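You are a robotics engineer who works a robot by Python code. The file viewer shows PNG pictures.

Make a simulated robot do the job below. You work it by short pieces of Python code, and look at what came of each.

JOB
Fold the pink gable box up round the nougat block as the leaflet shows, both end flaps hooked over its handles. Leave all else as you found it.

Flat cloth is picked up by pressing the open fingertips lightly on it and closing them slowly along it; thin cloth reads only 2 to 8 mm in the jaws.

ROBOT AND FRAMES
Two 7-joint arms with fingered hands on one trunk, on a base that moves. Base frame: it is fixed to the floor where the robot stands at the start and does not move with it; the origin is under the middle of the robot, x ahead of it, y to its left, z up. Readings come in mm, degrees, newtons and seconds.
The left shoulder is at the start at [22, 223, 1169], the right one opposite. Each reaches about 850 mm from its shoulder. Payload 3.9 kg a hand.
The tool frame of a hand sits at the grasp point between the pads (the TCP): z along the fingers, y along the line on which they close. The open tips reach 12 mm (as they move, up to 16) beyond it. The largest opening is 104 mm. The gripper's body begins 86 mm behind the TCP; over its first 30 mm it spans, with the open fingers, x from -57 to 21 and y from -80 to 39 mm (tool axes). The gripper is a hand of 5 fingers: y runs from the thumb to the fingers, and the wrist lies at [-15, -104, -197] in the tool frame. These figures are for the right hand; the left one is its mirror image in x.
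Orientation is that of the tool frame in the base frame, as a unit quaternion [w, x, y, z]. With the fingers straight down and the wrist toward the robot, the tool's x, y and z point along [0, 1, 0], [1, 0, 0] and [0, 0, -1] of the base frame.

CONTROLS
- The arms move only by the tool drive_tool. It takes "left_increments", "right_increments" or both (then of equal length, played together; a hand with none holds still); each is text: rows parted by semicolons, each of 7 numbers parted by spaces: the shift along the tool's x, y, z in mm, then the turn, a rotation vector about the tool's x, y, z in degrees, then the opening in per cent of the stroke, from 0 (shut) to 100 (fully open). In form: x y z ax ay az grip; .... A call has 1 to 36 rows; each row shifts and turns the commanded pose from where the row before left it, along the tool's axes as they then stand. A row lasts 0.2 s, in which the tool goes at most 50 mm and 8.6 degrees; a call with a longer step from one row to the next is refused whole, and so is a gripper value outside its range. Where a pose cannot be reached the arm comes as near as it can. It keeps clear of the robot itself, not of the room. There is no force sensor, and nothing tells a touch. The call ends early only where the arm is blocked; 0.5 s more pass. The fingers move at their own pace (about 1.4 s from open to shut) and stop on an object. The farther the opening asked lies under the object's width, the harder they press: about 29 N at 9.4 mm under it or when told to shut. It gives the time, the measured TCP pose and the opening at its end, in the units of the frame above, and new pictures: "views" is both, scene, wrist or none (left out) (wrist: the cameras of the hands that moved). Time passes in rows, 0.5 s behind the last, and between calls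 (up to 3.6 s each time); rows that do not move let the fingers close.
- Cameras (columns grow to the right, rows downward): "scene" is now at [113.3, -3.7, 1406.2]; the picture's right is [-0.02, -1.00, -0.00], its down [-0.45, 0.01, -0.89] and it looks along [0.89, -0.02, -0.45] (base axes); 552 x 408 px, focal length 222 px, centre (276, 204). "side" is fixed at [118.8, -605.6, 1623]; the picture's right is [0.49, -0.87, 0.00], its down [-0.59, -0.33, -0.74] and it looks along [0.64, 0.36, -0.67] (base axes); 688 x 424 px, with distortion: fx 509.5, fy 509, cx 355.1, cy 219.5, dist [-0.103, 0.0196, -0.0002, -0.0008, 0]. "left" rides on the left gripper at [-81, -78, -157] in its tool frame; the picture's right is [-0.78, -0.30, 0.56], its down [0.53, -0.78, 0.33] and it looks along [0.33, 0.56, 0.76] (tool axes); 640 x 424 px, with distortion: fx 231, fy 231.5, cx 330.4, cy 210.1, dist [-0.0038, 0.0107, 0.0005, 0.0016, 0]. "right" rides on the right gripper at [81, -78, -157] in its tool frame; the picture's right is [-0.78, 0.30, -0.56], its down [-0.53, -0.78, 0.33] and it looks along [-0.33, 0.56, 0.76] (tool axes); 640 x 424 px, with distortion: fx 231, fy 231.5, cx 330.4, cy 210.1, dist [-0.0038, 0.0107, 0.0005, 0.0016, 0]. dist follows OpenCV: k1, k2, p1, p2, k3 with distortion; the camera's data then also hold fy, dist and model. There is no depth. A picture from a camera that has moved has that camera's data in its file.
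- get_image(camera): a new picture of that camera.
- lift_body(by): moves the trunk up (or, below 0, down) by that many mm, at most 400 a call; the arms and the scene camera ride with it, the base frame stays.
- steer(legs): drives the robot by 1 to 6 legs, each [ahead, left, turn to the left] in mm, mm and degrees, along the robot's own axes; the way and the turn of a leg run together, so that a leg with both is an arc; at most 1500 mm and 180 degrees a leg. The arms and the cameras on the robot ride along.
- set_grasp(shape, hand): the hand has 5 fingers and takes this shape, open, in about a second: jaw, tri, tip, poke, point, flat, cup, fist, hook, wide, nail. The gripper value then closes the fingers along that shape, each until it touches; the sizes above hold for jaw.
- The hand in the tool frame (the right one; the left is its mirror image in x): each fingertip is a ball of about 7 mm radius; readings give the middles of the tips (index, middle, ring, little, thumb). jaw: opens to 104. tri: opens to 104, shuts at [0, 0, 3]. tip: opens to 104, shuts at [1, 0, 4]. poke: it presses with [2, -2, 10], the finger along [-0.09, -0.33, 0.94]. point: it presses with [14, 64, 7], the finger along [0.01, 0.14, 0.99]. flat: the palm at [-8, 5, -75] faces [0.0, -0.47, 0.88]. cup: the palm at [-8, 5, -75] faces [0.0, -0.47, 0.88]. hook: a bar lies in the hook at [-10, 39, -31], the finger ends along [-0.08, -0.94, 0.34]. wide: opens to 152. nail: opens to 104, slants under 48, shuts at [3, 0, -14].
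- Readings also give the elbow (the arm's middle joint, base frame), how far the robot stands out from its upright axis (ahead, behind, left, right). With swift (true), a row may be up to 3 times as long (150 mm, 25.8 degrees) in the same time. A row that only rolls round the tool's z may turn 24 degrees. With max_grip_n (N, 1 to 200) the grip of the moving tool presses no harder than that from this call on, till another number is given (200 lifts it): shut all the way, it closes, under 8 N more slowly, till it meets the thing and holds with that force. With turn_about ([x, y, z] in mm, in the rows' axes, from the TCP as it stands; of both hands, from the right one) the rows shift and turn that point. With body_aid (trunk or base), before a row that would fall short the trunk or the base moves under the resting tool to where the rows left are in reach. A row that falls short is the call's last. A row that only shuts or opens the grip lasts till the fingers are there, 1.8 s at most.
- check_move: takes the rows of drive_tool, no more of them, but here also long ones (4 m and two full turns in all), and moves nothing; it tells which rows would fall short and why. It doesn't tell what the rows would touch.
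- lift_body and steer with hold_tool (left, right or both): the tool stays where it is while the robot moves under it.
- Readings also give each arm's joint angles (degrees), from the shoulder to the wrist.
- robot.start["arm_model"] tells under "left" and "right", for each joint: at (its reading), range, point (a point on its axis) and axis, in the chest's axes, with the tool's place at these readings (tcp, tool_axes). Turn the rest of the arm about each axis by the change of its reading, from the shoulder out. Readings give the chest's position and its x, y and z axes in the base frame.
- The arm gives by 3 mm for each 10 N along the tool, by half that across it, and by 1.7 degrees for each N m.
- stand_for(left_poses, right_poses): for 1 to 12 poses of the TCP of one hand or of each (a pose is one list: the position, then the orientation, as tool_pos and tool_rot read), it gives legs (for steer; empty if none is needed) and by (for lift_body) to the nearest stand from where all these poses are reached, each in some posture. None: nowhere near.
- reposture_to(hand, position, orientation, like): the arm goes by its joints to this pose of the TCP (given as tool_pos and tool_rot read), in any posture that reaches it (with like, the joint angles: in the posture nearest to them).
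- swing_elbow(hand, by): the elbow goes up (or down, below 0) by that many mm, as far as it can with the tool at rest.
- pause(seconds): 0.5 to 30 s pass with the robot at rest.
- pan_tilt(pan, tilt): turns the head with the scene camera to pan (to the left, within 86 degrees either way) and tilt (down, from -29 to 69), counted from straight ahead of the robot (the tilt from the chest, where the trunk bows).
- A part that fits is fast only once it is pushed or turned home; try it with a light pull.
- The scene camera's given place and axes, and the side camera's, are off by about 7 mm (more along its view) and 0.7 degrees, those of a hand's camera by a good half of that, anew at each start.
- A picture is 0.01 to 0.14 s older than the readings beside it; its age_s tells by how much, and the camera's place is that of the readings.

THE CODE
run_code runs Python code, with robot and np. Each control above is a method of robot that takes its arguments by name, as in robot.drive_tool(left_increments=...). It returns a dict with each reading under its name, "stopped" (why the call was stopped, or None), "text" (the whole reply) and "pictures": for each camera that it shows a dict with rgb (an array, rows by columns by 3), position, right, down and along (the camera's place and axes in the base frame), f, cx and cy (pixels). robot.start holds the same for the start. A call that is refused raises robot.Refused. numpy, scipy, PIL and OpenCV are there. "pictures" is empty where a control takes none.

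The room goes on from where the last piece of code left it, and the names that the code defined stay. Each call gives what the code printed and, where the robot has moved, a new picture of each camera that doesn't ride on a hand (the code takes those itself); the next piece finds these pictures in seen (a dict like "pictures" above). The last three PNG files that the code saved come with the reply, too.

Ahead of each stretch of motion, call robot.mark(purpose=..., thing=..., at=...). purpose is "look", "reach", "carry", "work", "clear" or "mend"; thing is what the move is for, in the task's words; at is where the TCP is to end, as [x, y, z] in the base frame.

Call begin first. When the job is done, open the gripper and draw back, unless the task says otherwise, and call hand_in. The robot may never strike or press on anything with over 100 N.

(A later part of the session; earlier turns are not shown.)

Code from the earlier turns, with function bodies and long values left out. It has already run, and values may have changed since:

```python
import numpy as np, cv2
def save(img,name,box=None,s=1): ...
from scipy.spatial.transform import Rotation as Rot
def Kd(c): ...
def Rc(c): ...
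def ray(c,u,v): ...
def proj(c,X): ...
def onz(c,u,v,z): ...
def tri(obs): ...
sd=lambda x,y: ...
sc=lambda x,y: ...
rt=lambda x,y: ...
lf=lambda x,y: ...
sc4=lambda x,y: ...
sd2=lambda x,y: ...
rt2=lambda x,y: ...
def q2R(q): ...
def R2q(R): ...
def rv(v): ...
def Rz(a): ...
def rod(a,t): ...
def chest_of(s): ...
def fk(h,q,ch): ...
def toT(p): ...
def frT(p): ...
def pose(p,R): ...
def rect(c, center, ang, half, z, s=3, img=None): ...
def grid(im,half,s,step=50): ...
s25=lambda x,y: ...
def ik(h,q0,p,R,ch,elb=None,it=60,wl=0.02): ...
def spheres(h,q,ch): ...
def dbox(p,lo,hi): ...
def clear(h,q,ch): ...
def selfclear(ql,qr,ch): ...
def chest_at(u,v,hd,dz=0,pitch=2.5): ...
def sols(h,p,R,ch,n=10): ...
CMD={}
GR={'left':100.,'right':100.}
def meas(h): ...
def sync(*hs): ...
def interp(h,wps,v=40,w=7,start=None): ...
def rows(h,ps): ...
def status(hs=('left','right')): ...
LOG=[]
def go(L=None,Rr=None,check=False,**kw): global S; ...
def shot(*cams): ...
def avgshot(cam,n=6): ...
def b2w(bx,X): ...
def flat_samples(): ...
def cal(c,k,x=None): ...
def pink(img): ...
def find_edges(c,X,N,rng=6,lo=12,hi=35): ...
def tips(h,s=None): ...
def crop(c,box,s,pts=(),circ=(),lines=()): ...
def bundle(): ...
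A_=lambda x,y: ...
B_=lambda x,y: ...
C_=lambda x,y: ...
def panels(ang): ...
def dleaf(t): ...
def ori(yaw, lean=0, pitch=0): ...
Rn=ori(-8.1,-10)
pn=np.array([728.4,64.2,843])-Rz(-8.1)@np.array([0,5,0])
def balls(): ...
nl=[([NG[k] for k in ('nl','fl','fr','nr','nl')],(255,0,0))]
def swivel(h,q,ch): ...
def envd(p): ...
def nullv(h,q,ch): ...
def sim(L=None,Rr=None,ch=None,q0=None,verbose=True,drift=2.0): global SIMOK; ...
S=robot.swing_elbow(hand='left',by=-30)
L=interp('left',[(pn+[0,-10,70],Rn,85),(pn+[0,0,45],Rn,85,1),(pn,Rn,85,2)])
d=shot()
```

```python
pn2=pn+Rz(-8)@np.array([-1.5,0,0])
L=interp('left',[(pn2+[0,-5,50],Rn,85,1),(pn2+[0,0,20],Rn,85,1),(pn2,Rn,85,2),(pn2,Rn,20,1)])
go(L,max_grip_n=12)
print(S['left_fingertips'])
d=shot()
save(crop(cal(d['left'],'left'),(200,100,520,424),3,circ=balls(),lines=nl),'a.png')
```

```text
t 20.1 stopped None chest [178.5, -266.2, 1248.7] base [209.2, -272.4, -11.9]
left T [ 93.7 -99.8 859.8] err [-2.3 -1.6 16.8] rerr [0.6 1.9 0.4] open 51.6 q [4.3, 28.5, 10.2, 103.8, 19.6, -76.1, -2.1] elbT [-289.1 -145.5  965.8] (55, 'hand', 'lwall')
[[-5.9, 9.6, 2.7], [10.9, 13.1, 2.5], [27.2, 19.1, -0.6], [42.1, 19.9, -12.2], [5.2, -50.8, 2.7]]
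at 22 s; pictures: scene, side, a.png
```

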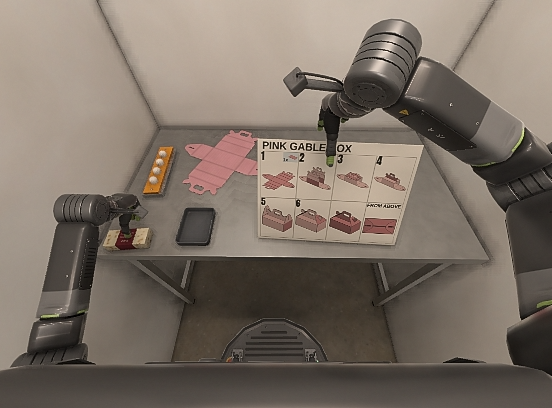

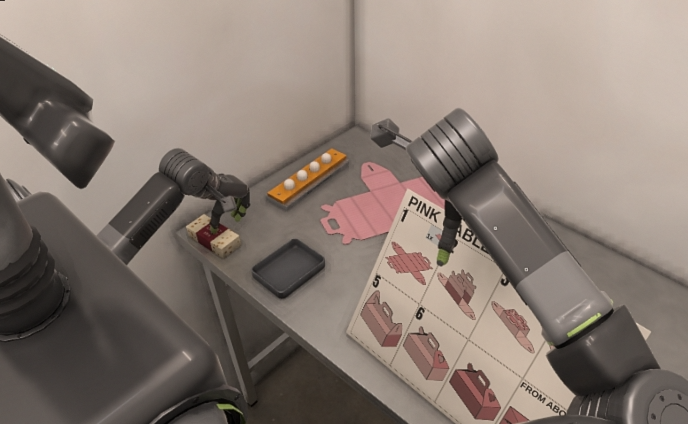

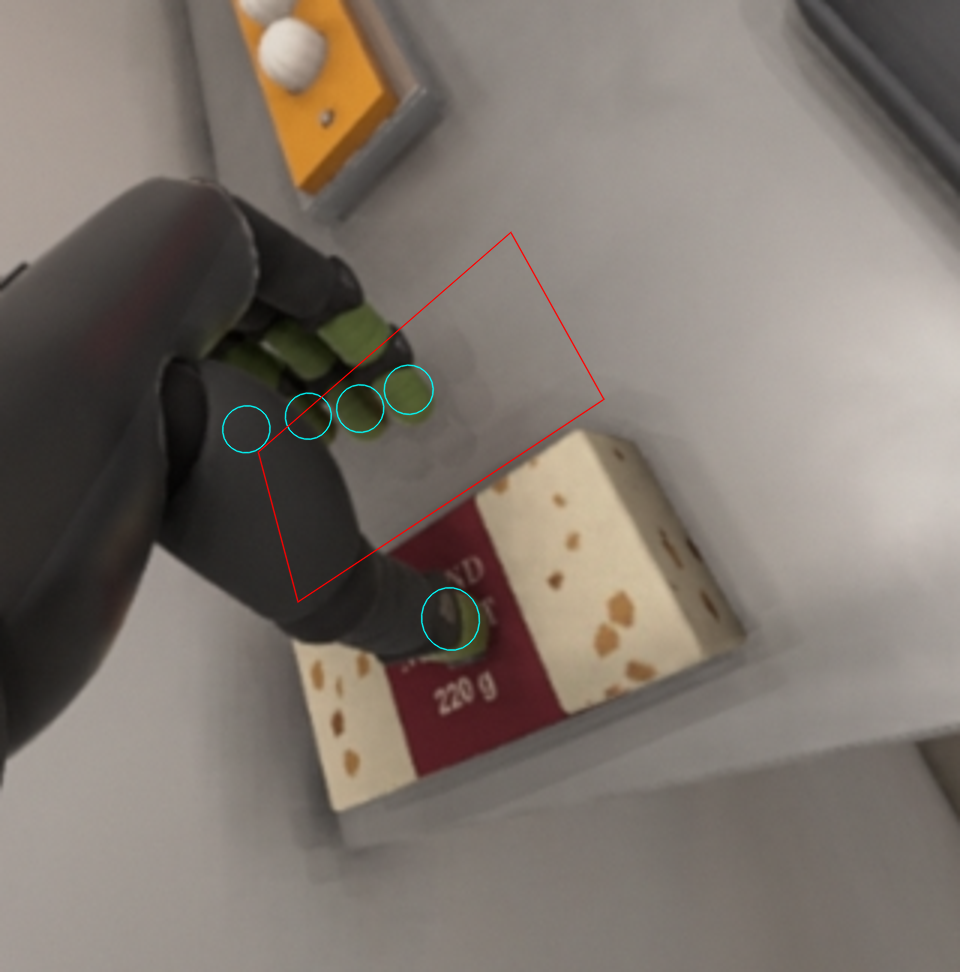

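```python
for e in LOG: print(e['S']['t'],e['S']['left_opening'],e['S']['left_fingertips'],e['S']['left_tool_pos'])
print(S['text'])
print(rows.__doc__, [ (toT(p),g) for p,R,g in L])
save(crop(cal(d['side'],'side'),(160,160,290,280),9,circ=balls(),lines=nl),'a.png')
save(crop(cal(d['scene'],'scene'),(80,170,180,270),10,circ=balls(),lines=nl),'b.png')
```

```text
4.9 103.7 [[-6.5, 57.9, 2.6], [10.7, 58.9, 3.1], [27.4, 60.0, -0.4], [43.2, 57.0, -18.7], [0.8, -59.4, 2.2]] [480.5, 151.0, 1033.9]
7.9 103.9 [[-6.5, 57.9, 2.6], [10.7, 58.9, 3.1], [27.4, 60.0, -0.4], [43.2, 57.0, -18.7], [0.8, -59.4, 2.2]] [754.5, -27.9, 1033.2]
9.0 89.7 [[-6.8, 44.8, 6.7], [11.3, 51.9, 4.4], [27.5, 52.3, 0.3], [43.4, 50.6, -16.1], [-0.1, -36.5, 5.0]] [742.5, 6.9, 980.0]
9.0 89.7 [[-6.8, 44.8, 6.7], [11.3, 51.9, 4.4], [27.5, 52.3, 0.3], [43.4, 50.6, -16.1], [-0.1, -36.5, 5.0]] [742.5, 6.9, 980.0]
14.0 90.4 [[-6.1, 52.3, 4.8], [11.3, 51.9, 4.4], [27.5, 52.3, 0.3], [43.4, 50.6, -16.1], [-0.4, -52.6, 3.1]] [722.9, 15.1, 922.2]
20.1 51.6 [[-5.9, 9.6, 2.7], [10.9, 13.1, 2.5], [27.2, 19.1, -0.6], [42.1, 19.9, -12.2], [5.2, -50.8, 2.7]] [723.9, 57.9, 859.8]
t: 20.1
left_tool_pos: [723.9, 57.9, 859.8]
left_tool_rot: [-0.072, 0.751, 0.654, 0.057]
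left_opening: 51.6
left_shape: jaw
left_fingertips: [[-5.9, 9.6, 2.7], [10.9, 13.1, 2.5], [27.2, 19.1, -0.6], [42.1, 19.9, -12.2], [5.2, -50.8, 2.7]]
left_joint angles: [4.3, 28.5, 10.2, 103.8, 19.6, -76.1, -2.1]
left_elbow: [340.0, 92.8, 965.8]
right_tool_pos: [638.9, -486.0, 1132.1]
right_tool_rot: [0.0, 0.778, 0.628, 0.002]
right_opening: 103.7
right_shape: jaw
right_fingertips: [[6.1, 58.4, 2.8], [-11.1, 59.0, 3.9], [-27.5, 60.1, -0.2], [-43.6, 57.2, -19.5], [-0.1, -58.7, 2.1]]
right_joint angles: [78.5, 35.1, -60.4, 115.4, -126.2, 102.6, -114.3]
right_elbow: [404.2, -719.6, 1202.2]
left joints allow a turn about the tool's z of: [190.0, -210.0]
trunk travel left (down, up): [-363.0, 28.0]
robot x, y, heading: [209.2, -272.4, -11.9]
stands out: [541.0, 325.0, 483.0, 474.0]
chest position: [178.5, -266.2, 1248.7]
chest axes: [[0.9778, -0.2095, -0.0021], [0.2095, 0.9778, 0.0019], [0.0017, -0.0023, 1.0]]
head pan, tilt: [-0.1, 53.9]
None [(array([  99.5, -122.3,  907.7]), 85.07142857142857), (array([  96.7, -102.7,  893. ]), 85.0), (array([ 95.6, -97.8, 863. ]), 85.0), (array([ 95.6, -97.8, 853. ]), 85.0), (array([ 95.6, -97.8, 843. ]), 85.0), (array([ 95.6, -97.8, 843. ]), 20.0)]
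at 22 s; pictures: a.png, b.png
```

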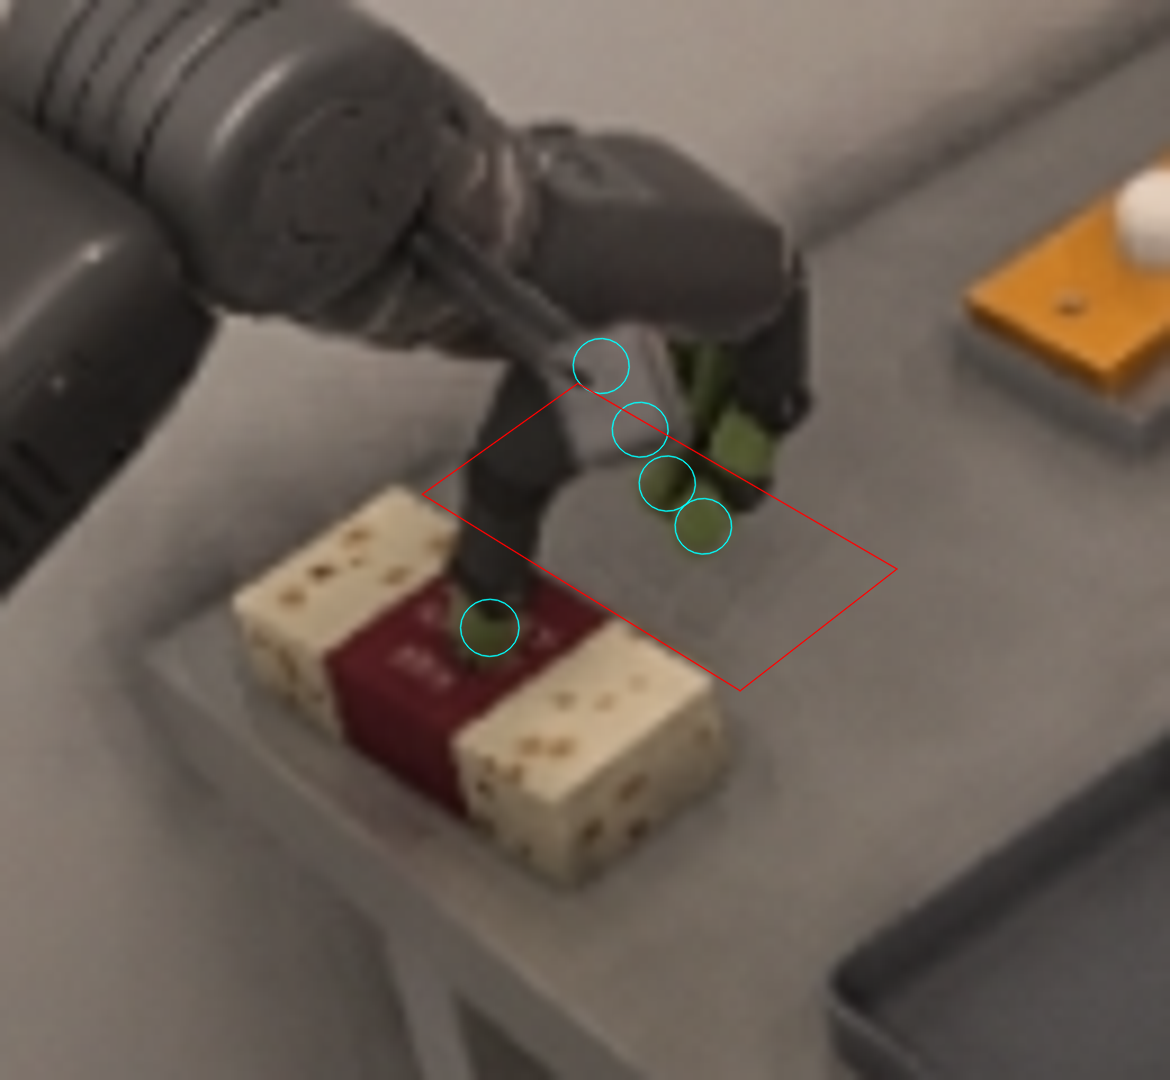

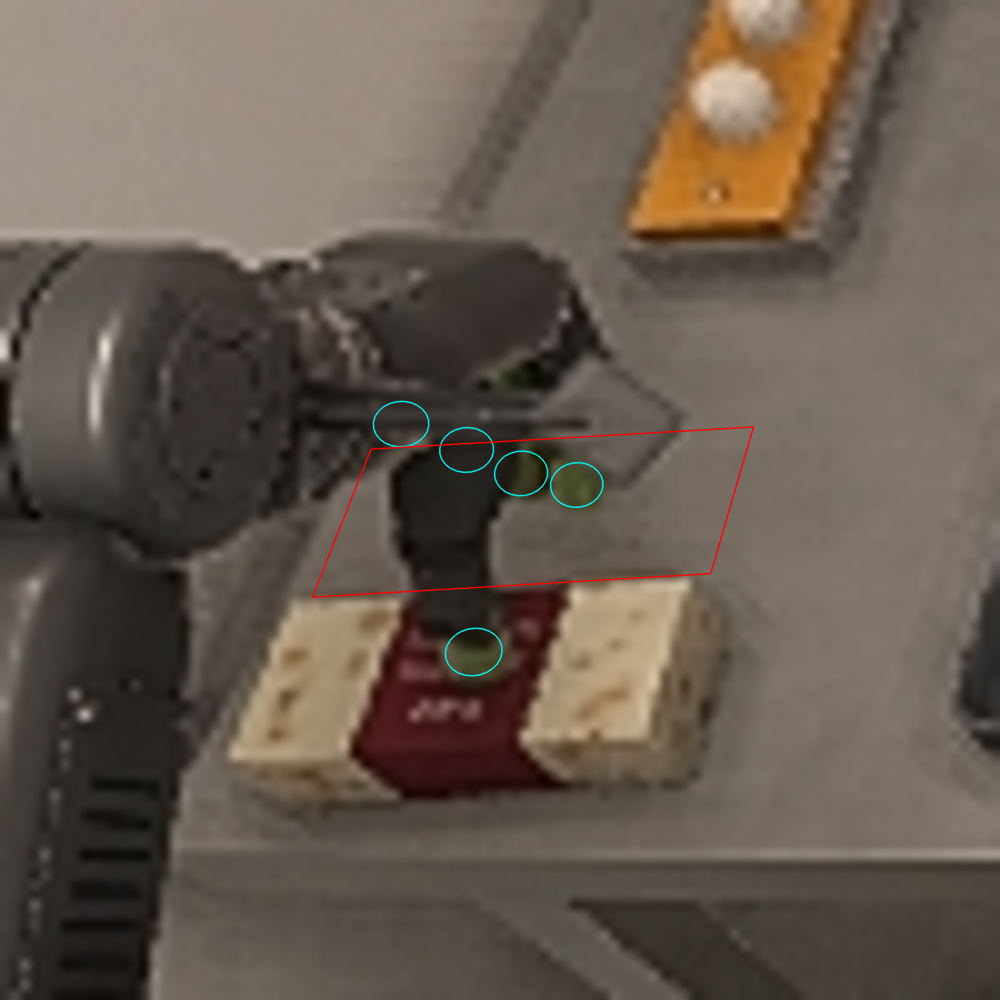

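```python
robot.mark(purpose="mend",thing="nougat block",at=(pn2+[0,0,50]).tolist())
GR['left']=100
L=interp('left',[(pn2+[0,0,50],Rn,100,4)])
go(L)
print(S['left_fingertips'])
d=shot()
save(crop(cal(d['left'],'left'),(200,100,520,424),3,circ=balls(),lines=nl),'a.png')
save(crop(cal(d['side'],'side'),(160,160,290,280),9,circ=balls(),lines=nl),'b.png')
```

```text
t 23.8 stopped None chest [181.5, -263.9, 1248.6] base [209.3, -272.4, -11.9]
left T [ 94.7 -95.9 896.6] err [-0.5  2.   3.6] rerr [-0.  -0.2  0.2] open 102.8 q [4.6, 30.4, 12.3, 109.1, 21.9, -80.1, -1.3] elbT [-288.4 -134.   970.1] (51, 'hand', 'lwall')
[[-6.2, 56.7, 3.3], [11.1, 58.8, 5.3], [28.4, 59.0, -0.3], [43.3, 56.9, -19.3], [-0.1, -58.8, 1.6]]
at 24 s; pictures: scene, side, a.png, b.png
```

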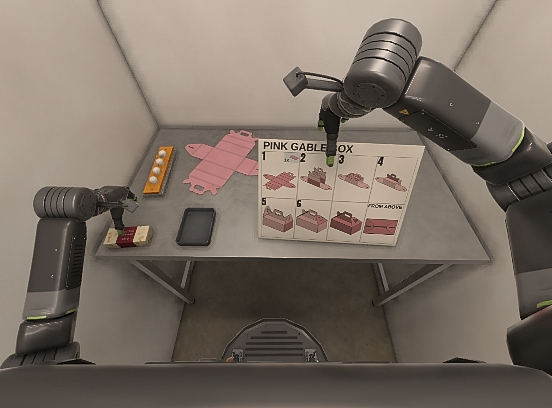

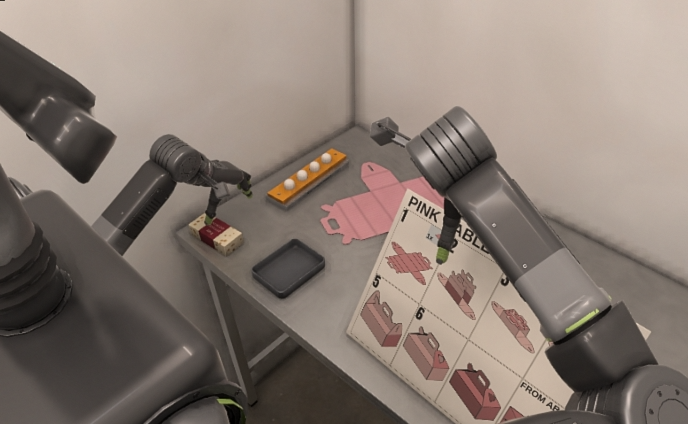

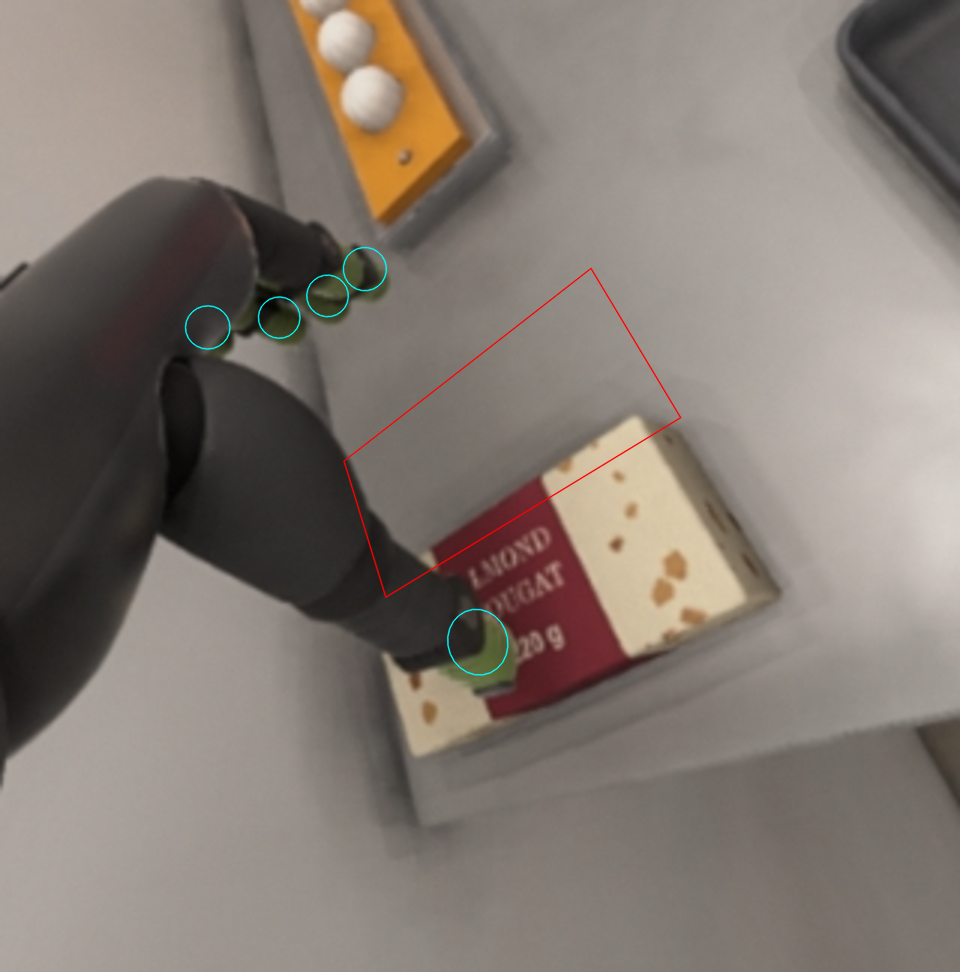

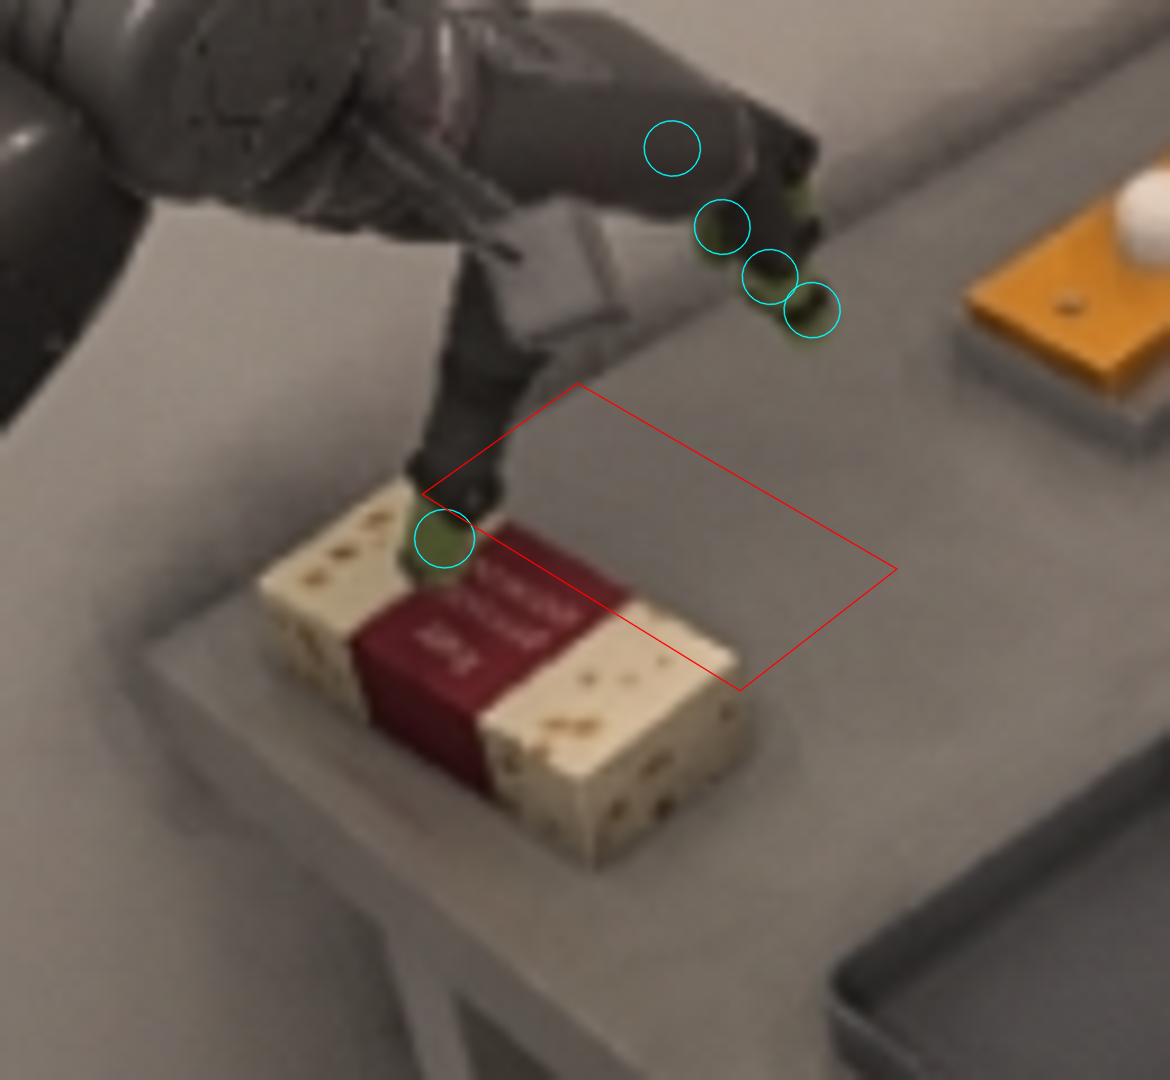

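```python
MNT={}
for h in ('left','right'):
    ms=[]
    for e in LOG:
        if h in e:
            R=q2R(e['S'][h+'_tool_rot']);p=np.array(e['S'][h+'_tool_pos']);ms.append((R.T@(e[h]['position']-p),R.T@Rc(e[h]).T))
    print(h,np.array([m[0] for m in ms]).tolist()[:3]); 
    MNT[h]=(np.median([m[0] for m in ms],0),Rot.from_matrix([m[1] for m in ms]).mean().as_matrix())
def now(h,c=None):
    c=c or robot.get_image(camera=h)['pictures'][h]
    R=Rc(c).T@MNT[h][1].T;return c['position']-R@MNT[h][0],R
for i in range(2):
    p,R=now('left');print(p-CMD['left'][0],np.degrees(Rot.from_matrix(R@CMD['left'][1].T).as_rotvec()))
cl=cal(d['left'],'left');cs=cal(d['side'],'side')
A_=lambda x,y:(cl,200+x/3,100+y/3);B_=lambda x,y:(cs,160+x/9,160+y/9)
N2={}
for k,o in {'nl':[A_(413,757),B_(255,583)],'fr':[A_(641,415),B_(740,657)],'nr':[A_(749,601),B_(580,778)],'bot':[A_(781,595),B_(597,868)],'spot2':[A_(616,544),B_(588,679)]}.items():
    X,e=tri(o);N2[k]=X;print(k,X,toT(X),e, onz(*o[0],851.5))
```

```text
left [[-81.56848849834735, -79.02745423362101, -156.70811453606302], [-82.65111091771375, -77.91629889493422, -158.78288393458232], [-82.2853656609303, -78.02651893194896, -157.6012402914685]]
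right [[80.7231794770226, -78.0231794770226, -157.67578050993336], [81.82943071213501, -81.33613612492118, -156.9963924094952], [81.53480648614043, -77.48708053657711, -156.90713075314846]]
[-1.3  2.7  2.7] [ 0.1 -0.1  0.2]
[-1.3  2.7  2.7] [ 0.1 -0.1  0.2]
nl [665.2 143.2 849.3] [ 18.5 -28.6 849.3] [array([-0.,  0.]), array([0., 0.])] [664.7 141.1 851.5]
fr [702.2  17.  851. ] [  81.  -144.4  851. ] [array([-0.2, -1. ]), array([-0.3,  0.2])] [701.2  17.2 851.5]
nr [650.6  24.3 851. ] [  29.  -147.9  851. ] [array([ 0.1, -1. ]), array([-0.3,  0. ])] [650.   24.6 851.5]
bot [651.4  26.3 818.2] [  29.4 -145.8  818.2] [array([-0. ,  0.1]), array([ 0., -0.])] [647.6  17.7 851.5]
spot2 [678.6  44.8 850.7] [  52.1 -122.   850.7] [array([ 0. , -0.2]), array([-0.1,  0. ])] [678.2  44.6 851.5]
at 24 s; pictures: none, as the robot has not moved
```

```python
def resync(h,w=1.0):
    p,R=meas(h);p2,R2=now(h)
    pm=(p+p2)/2;Rm=Rot.from_matrix([R,R2]).mean().as_matrix()
    p0,R0=CMD[h];CMD[h]=(p0+w*(pm-p0),R0@Rot.from_rotvec(0.5*w*Rot.from_matrix(R0.T@Rm).as_rotvec()).as_matrix())
resync('left')
NGc=np.array([683.2,80.0,851.3]);NGa=-7.1
def nline(c,a): return [([np.array(c)+Rz(a)@np.array([sx*26.4,sy*59.6,0]) for sx,sy in [(-1,-1),(-1,1),(1,1),(1,-1),(-1,-1)]],(255,0,0))]
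Rn=ori(NGa,-10);pn=np.array([NGc[0],NGc[1],843])-Rz(NGa)@np.array([0,5,0])
L=interp('left',[(pn+[0,0,42],Rn,100,2),(pn,Rn,100,3)])
sim(L);assert SIMOK>15 or True
print(SIMOK)
```

```text
sim left min clear (49, 'hand', 'lwall') row 1 ikerr 0 q [ -8.3  35.   10.4 110.5  22.8 -68.5   6.3] sw 44 elbT [-350.  -112.4  982.1]
 sim self (336, 'upper', 'upper', 0)
49
at 24 s; pictures: none, as the robot has not moved
```

```python
robot.mark(purpose="reach",thing="nougat block",at=pn.tolist())
go(L);print(S['left_fingertips'])
d=shot('left','side')
save(crop(cal(d['left'],'left'),(200,100,520,424),3,circ=balls(),lines=nline(NGc,NGa)),'a.png')
```

```text
t 25.2 stopped None chest [181.0, -264.0, 1248.6] base [209.2, -272.4, -11.9]
left T [ 50.  -93.1 841.8] err [-0.1 -1.5 -1.2] rerr [-0.1 -0.  -0.1] open 102.8 q [-6.7, 27.4, 15.6, 110.6, 20.7, -71.3, -2.1] elbT [-344.4 -149.3  961.1] (49, 'hand', 'lwall')
[[-6.2, 56.7, 3.3], [11.1, 58.8, 5.3], [28.4, 59.0, -0.3], [43.3, 56.9, -19.3], [-0.1, -58.8, 1.6]]
at 25 s; pictures: scene, side, a.png
```

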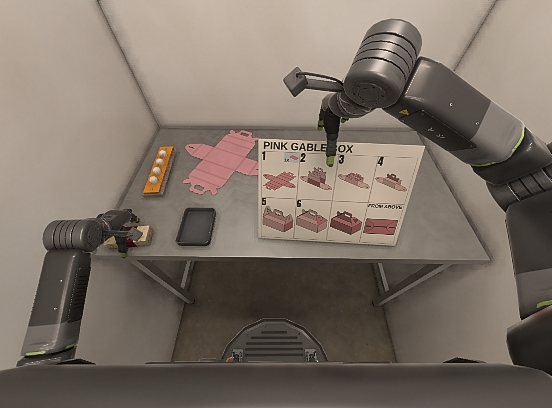

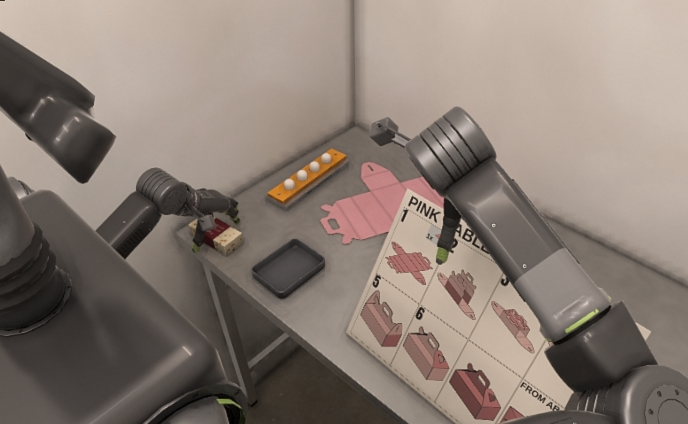

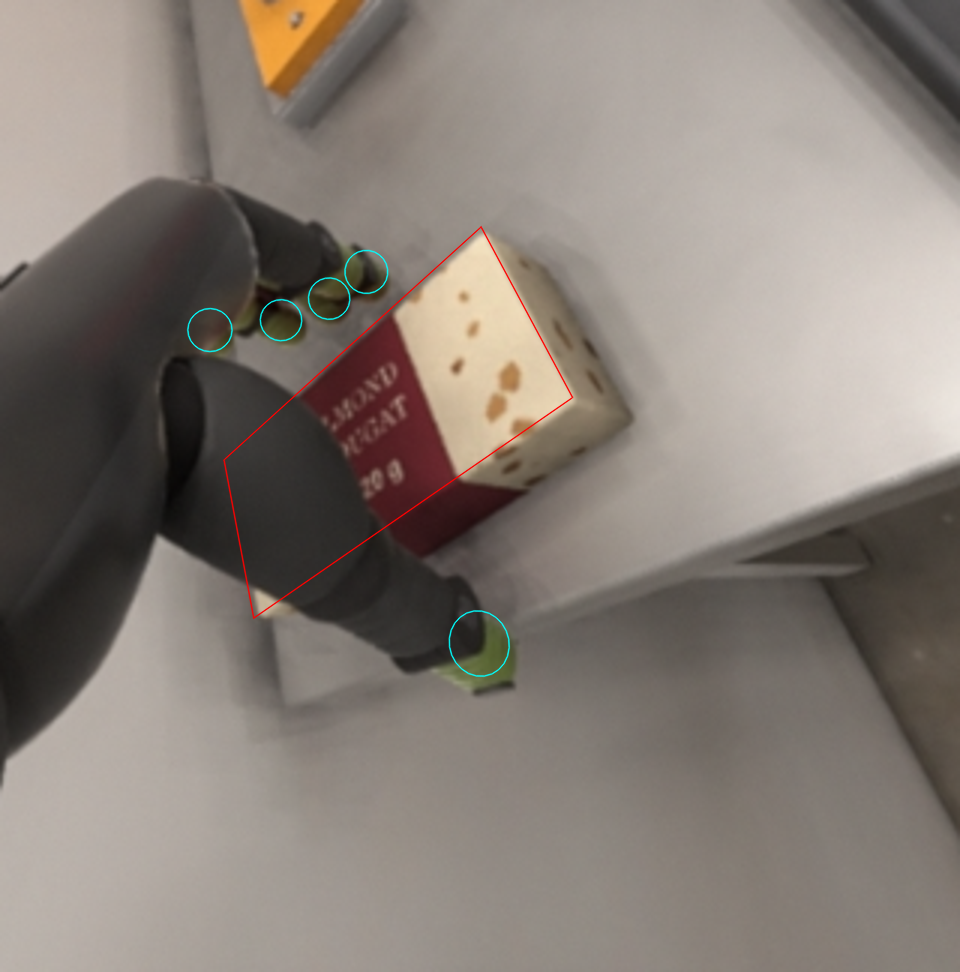

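```python
go(interp('left',[(None,None,0,1)]),max_grip_n=12);print(S['left_fingertips'])
d=shot('left','side')
save(crop(cal(d['left'],'left'),(200,100,520,424),3,circ=balls(),lines=nline(NGc,NGa)),'a.png')
```

```text
t 28.2 stopped None chest [181.1, -264.0, 1248.6] base [209.2, -272.4, -11.9]
left T [ 50.1 -93.2 841.8] err [ 0.  -1.6 -1.2] rerr [-0.2 -0.1 -0.1] open 59.6 q [-6.8, 27.4, 15.6, 110.6, 20.7, -71.3, -2.2] elbT [-344.4 -149.3  961.1] (49, 'hand', 'lwall')
[[-5.9, 44.3, 6.2], [12.4, 34.4, 3.9], [27.4, 36.9, 0.7], [42.3, 39.3, -12.4], [-0.4, -29.2, 3.4]]
at 28 s; pictures: scene, side, a.png
```

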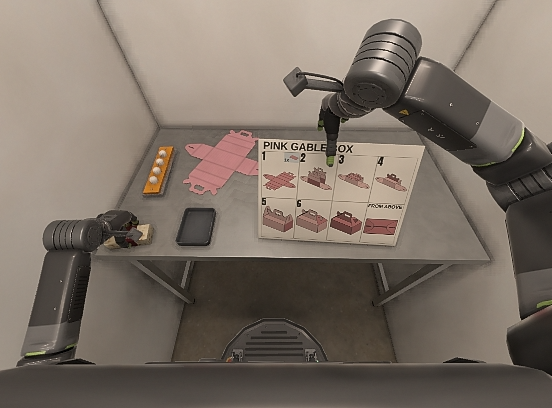

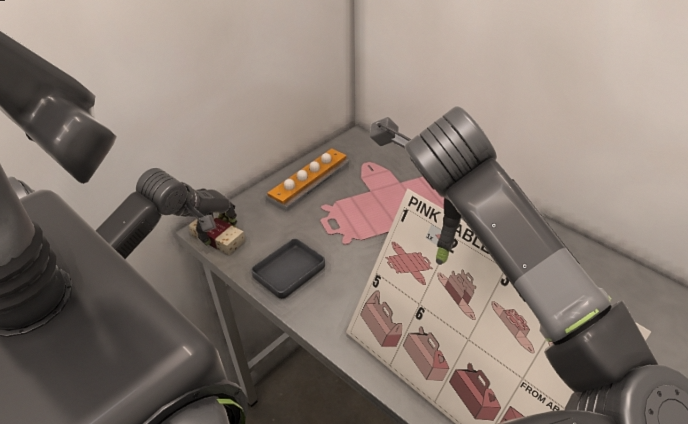

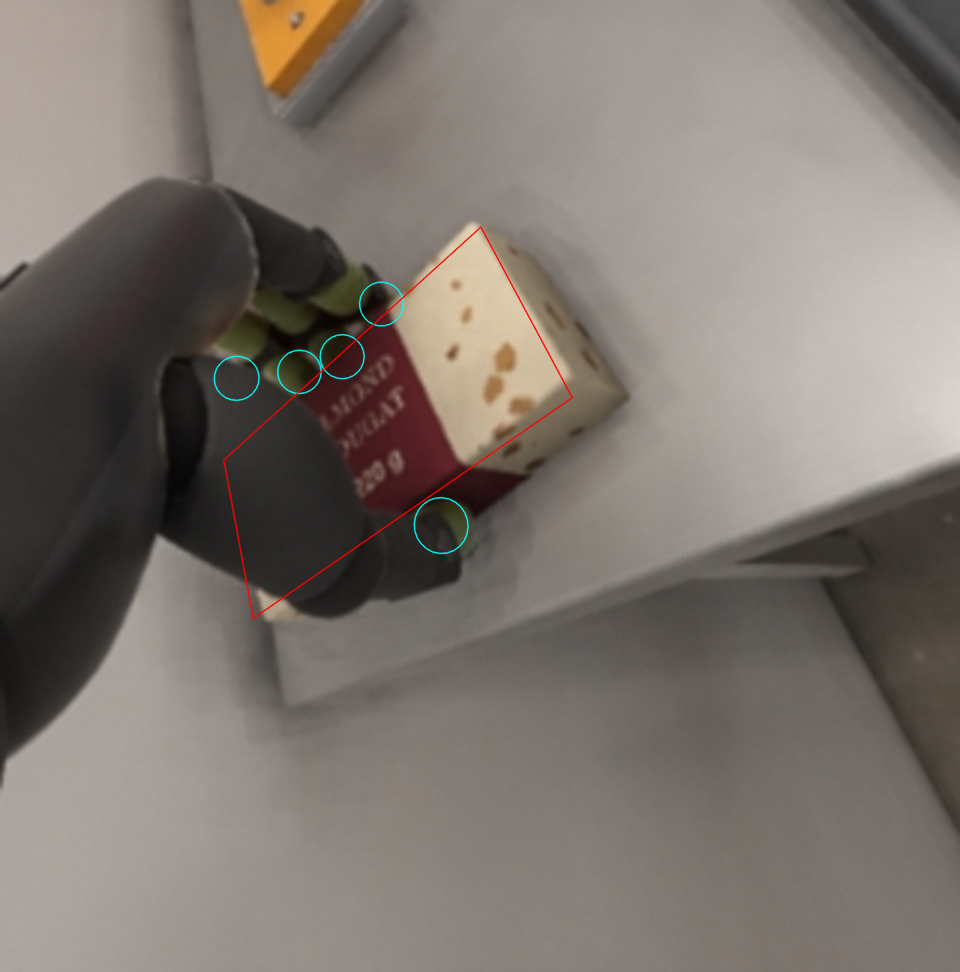

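```python
p0,R0=CMD['left']
pc=frT([150,-230,935]);Rcar=ori(-25,-10)
L=interp('left',[(p0+[0,0,12],R0,0,1),(p0+[0,-8,55],R0,0,2),(pc,Rcar,0,6)])
sim(L);assert SIMOK>25
robot.mark(purpose="carry",thing="nougat block",at=pc.tolist())
go(L);print(S['left_fingertips'],swivel('left',S['left_joint angles'],chest_of(S)))
d=shot()
save(crop(cal(d['left'],'left'),(200,20,620,424),3,circ=balls()),'a.png')
```

```text
sim left min clear (49, 'hand', 'lwall') row 0 ikerr 0 q [ 23.   36.8 -16.5 108.7  28.9 -81.6   8. ] sw 42 elbT [-209.7 -111.9 1010.9]
 sim self (273, 'cam', 'cam', 8)
t 30.7 stopped None chest [181.9, -264.2, 1248.3] base [209.2, -272.4, -11.9]
left T [ 146.8 -231.6  932. ] err [-3.5 -0.9 -3. ] rerr [-0.   0.3 -0.1] open 58.3 q [19.7, 24.9, -5.1, 109.5, 21.8, -87.5, -3.9] elbT [-212.7 -168.5  974.4] (120, 'hand', 'tray')
[[-4.9, 43.2, 6.3], [10.5, 33.4, 5.6], [26.7, 34.9, 1.6], [42.0, 37.9, -12.0], [0.4, -28.7, 3.3]] 26.326735334659908
at 31 s; pictures: scene, side, a.png
```

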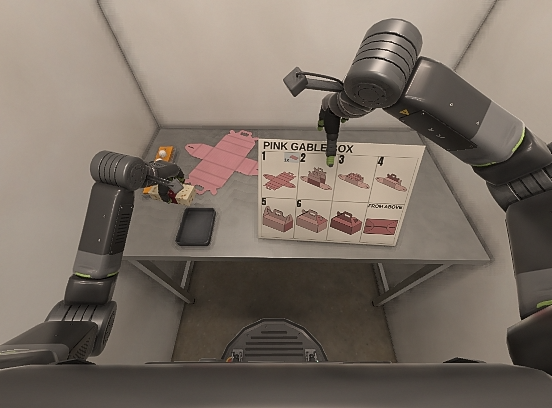

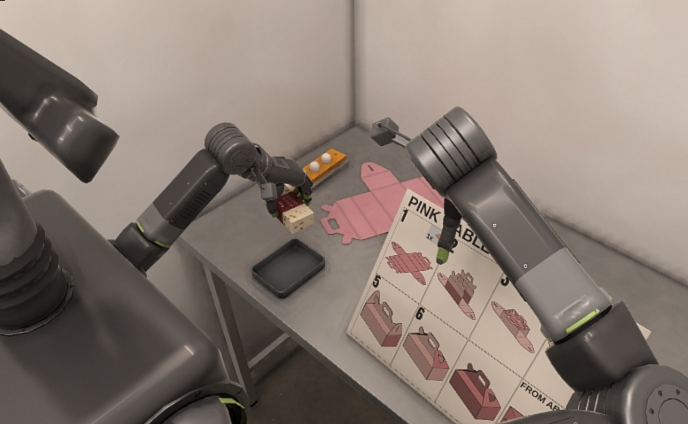

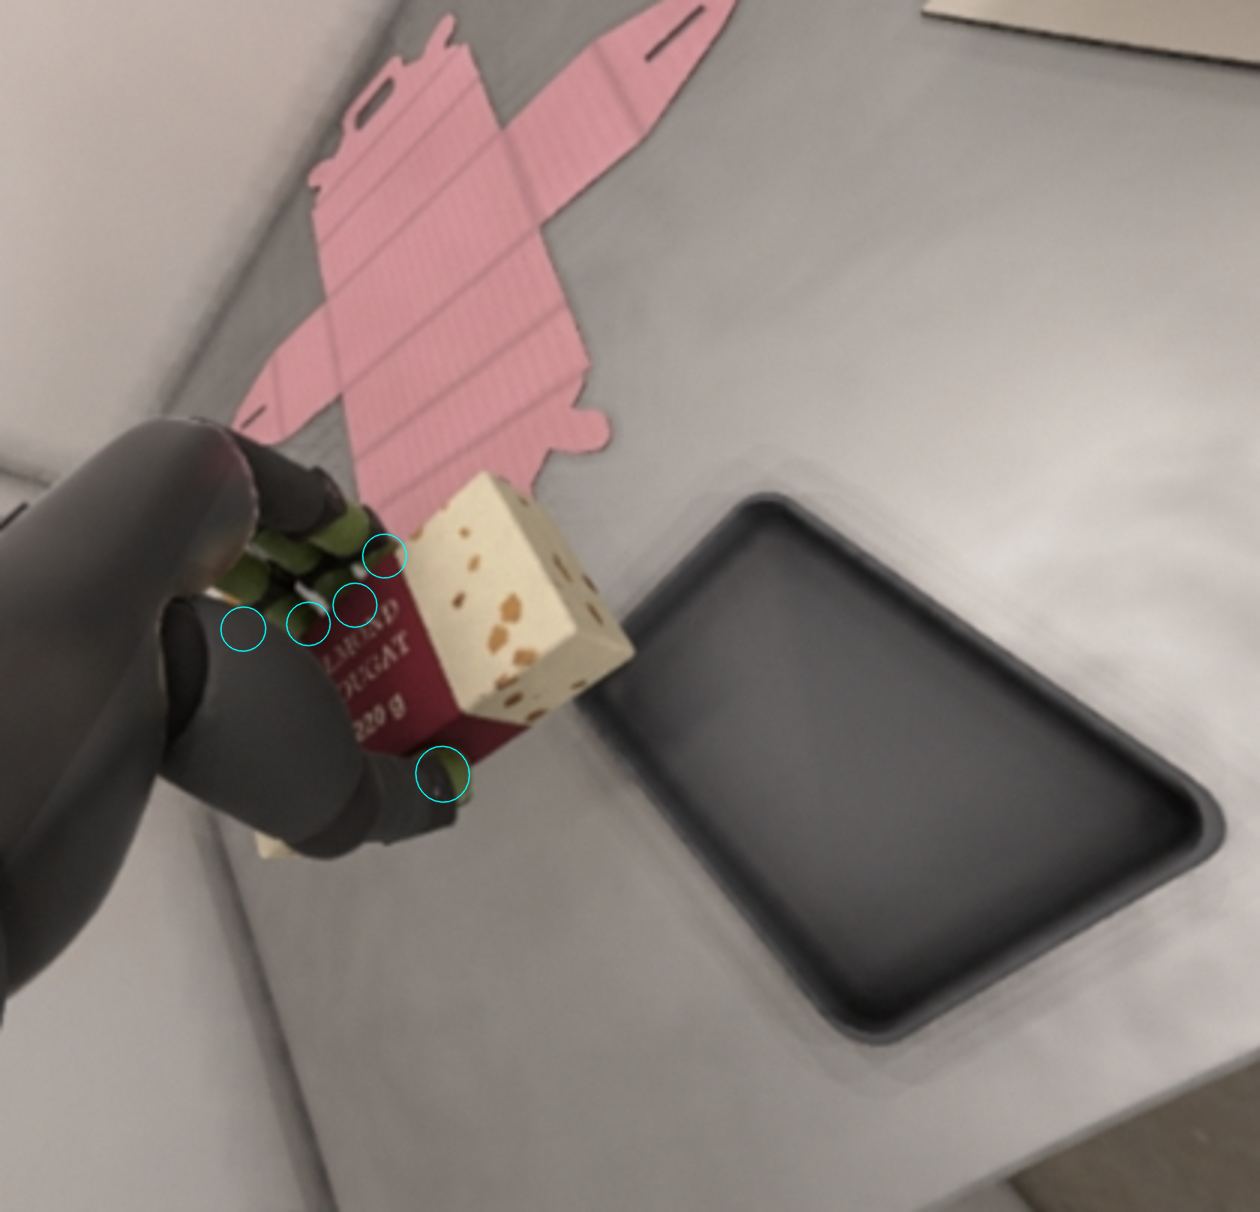

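```python
c=cal(d['scene'],'scene');print('chest edge ray',[ (Rz(11.9)@(onz(c,276,361,z)-[209.2,-272.4,0])) for z in (1250,820,770)])
robot.mark(purpose="carry",thing="nougat block",at=frT([350,-197,932]).tolist())
S=robot.steer(legs=[[205,35,0]]);sync();status();print(toT(S['robot x, y, heading'][:2]+[0]),S['left_fingertips'])
d=shot()
save(crop(cal(d['left'],'left'),(200,20,620,424),3,circ=balls()),'a.png')
save(d['scene']['rgb'],'b.png',None,2.5)
save(d['right']['rgb'],'c.png',None,2)
```

```text
chest edge ray [array([  75.6,   -4.2, 1250. ]), array([ 80.6,  -5.6, 820. ]), array([ 81.1,  -5.8, 770. ])]
t 33.0 stopped None chest [389.9, -273.7, 1248.9] base [414.1, -282.9, -11.9]
left T [ 350.7 -196.   933.6] err [0. 0. 0.] rerr [0. 0. 0.] open 57.9 q [19.6, 24.9, -5.1, 109.6, 21.8, -87.4, -3.9] elbT [  -8.7 -135.9  977.7] (83, 'upper', 'lwall')
right T [ 330.1 -612.1 1130.7] err [0. 0. 0.] rerr [0. 0. 0.] open 103.7 q [78.6, 35.1, -60.4, 115.5, -126.1, 102.7, -114.2] elbT [ 145.4 -890.6 1202.8] (62, 'upper', 'leaf')
[-138.5 -497.6    0. ] [[-4.9, 43.2, 6.3], [11.0, 34.5, 5.8], [26.7, 34.9, 1.6], [42.0, 37.9, -12.0], [0.4, -28.7, 3.3]]
at 33 s; pictures: scene, side, a.png, b.png, c.png
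```

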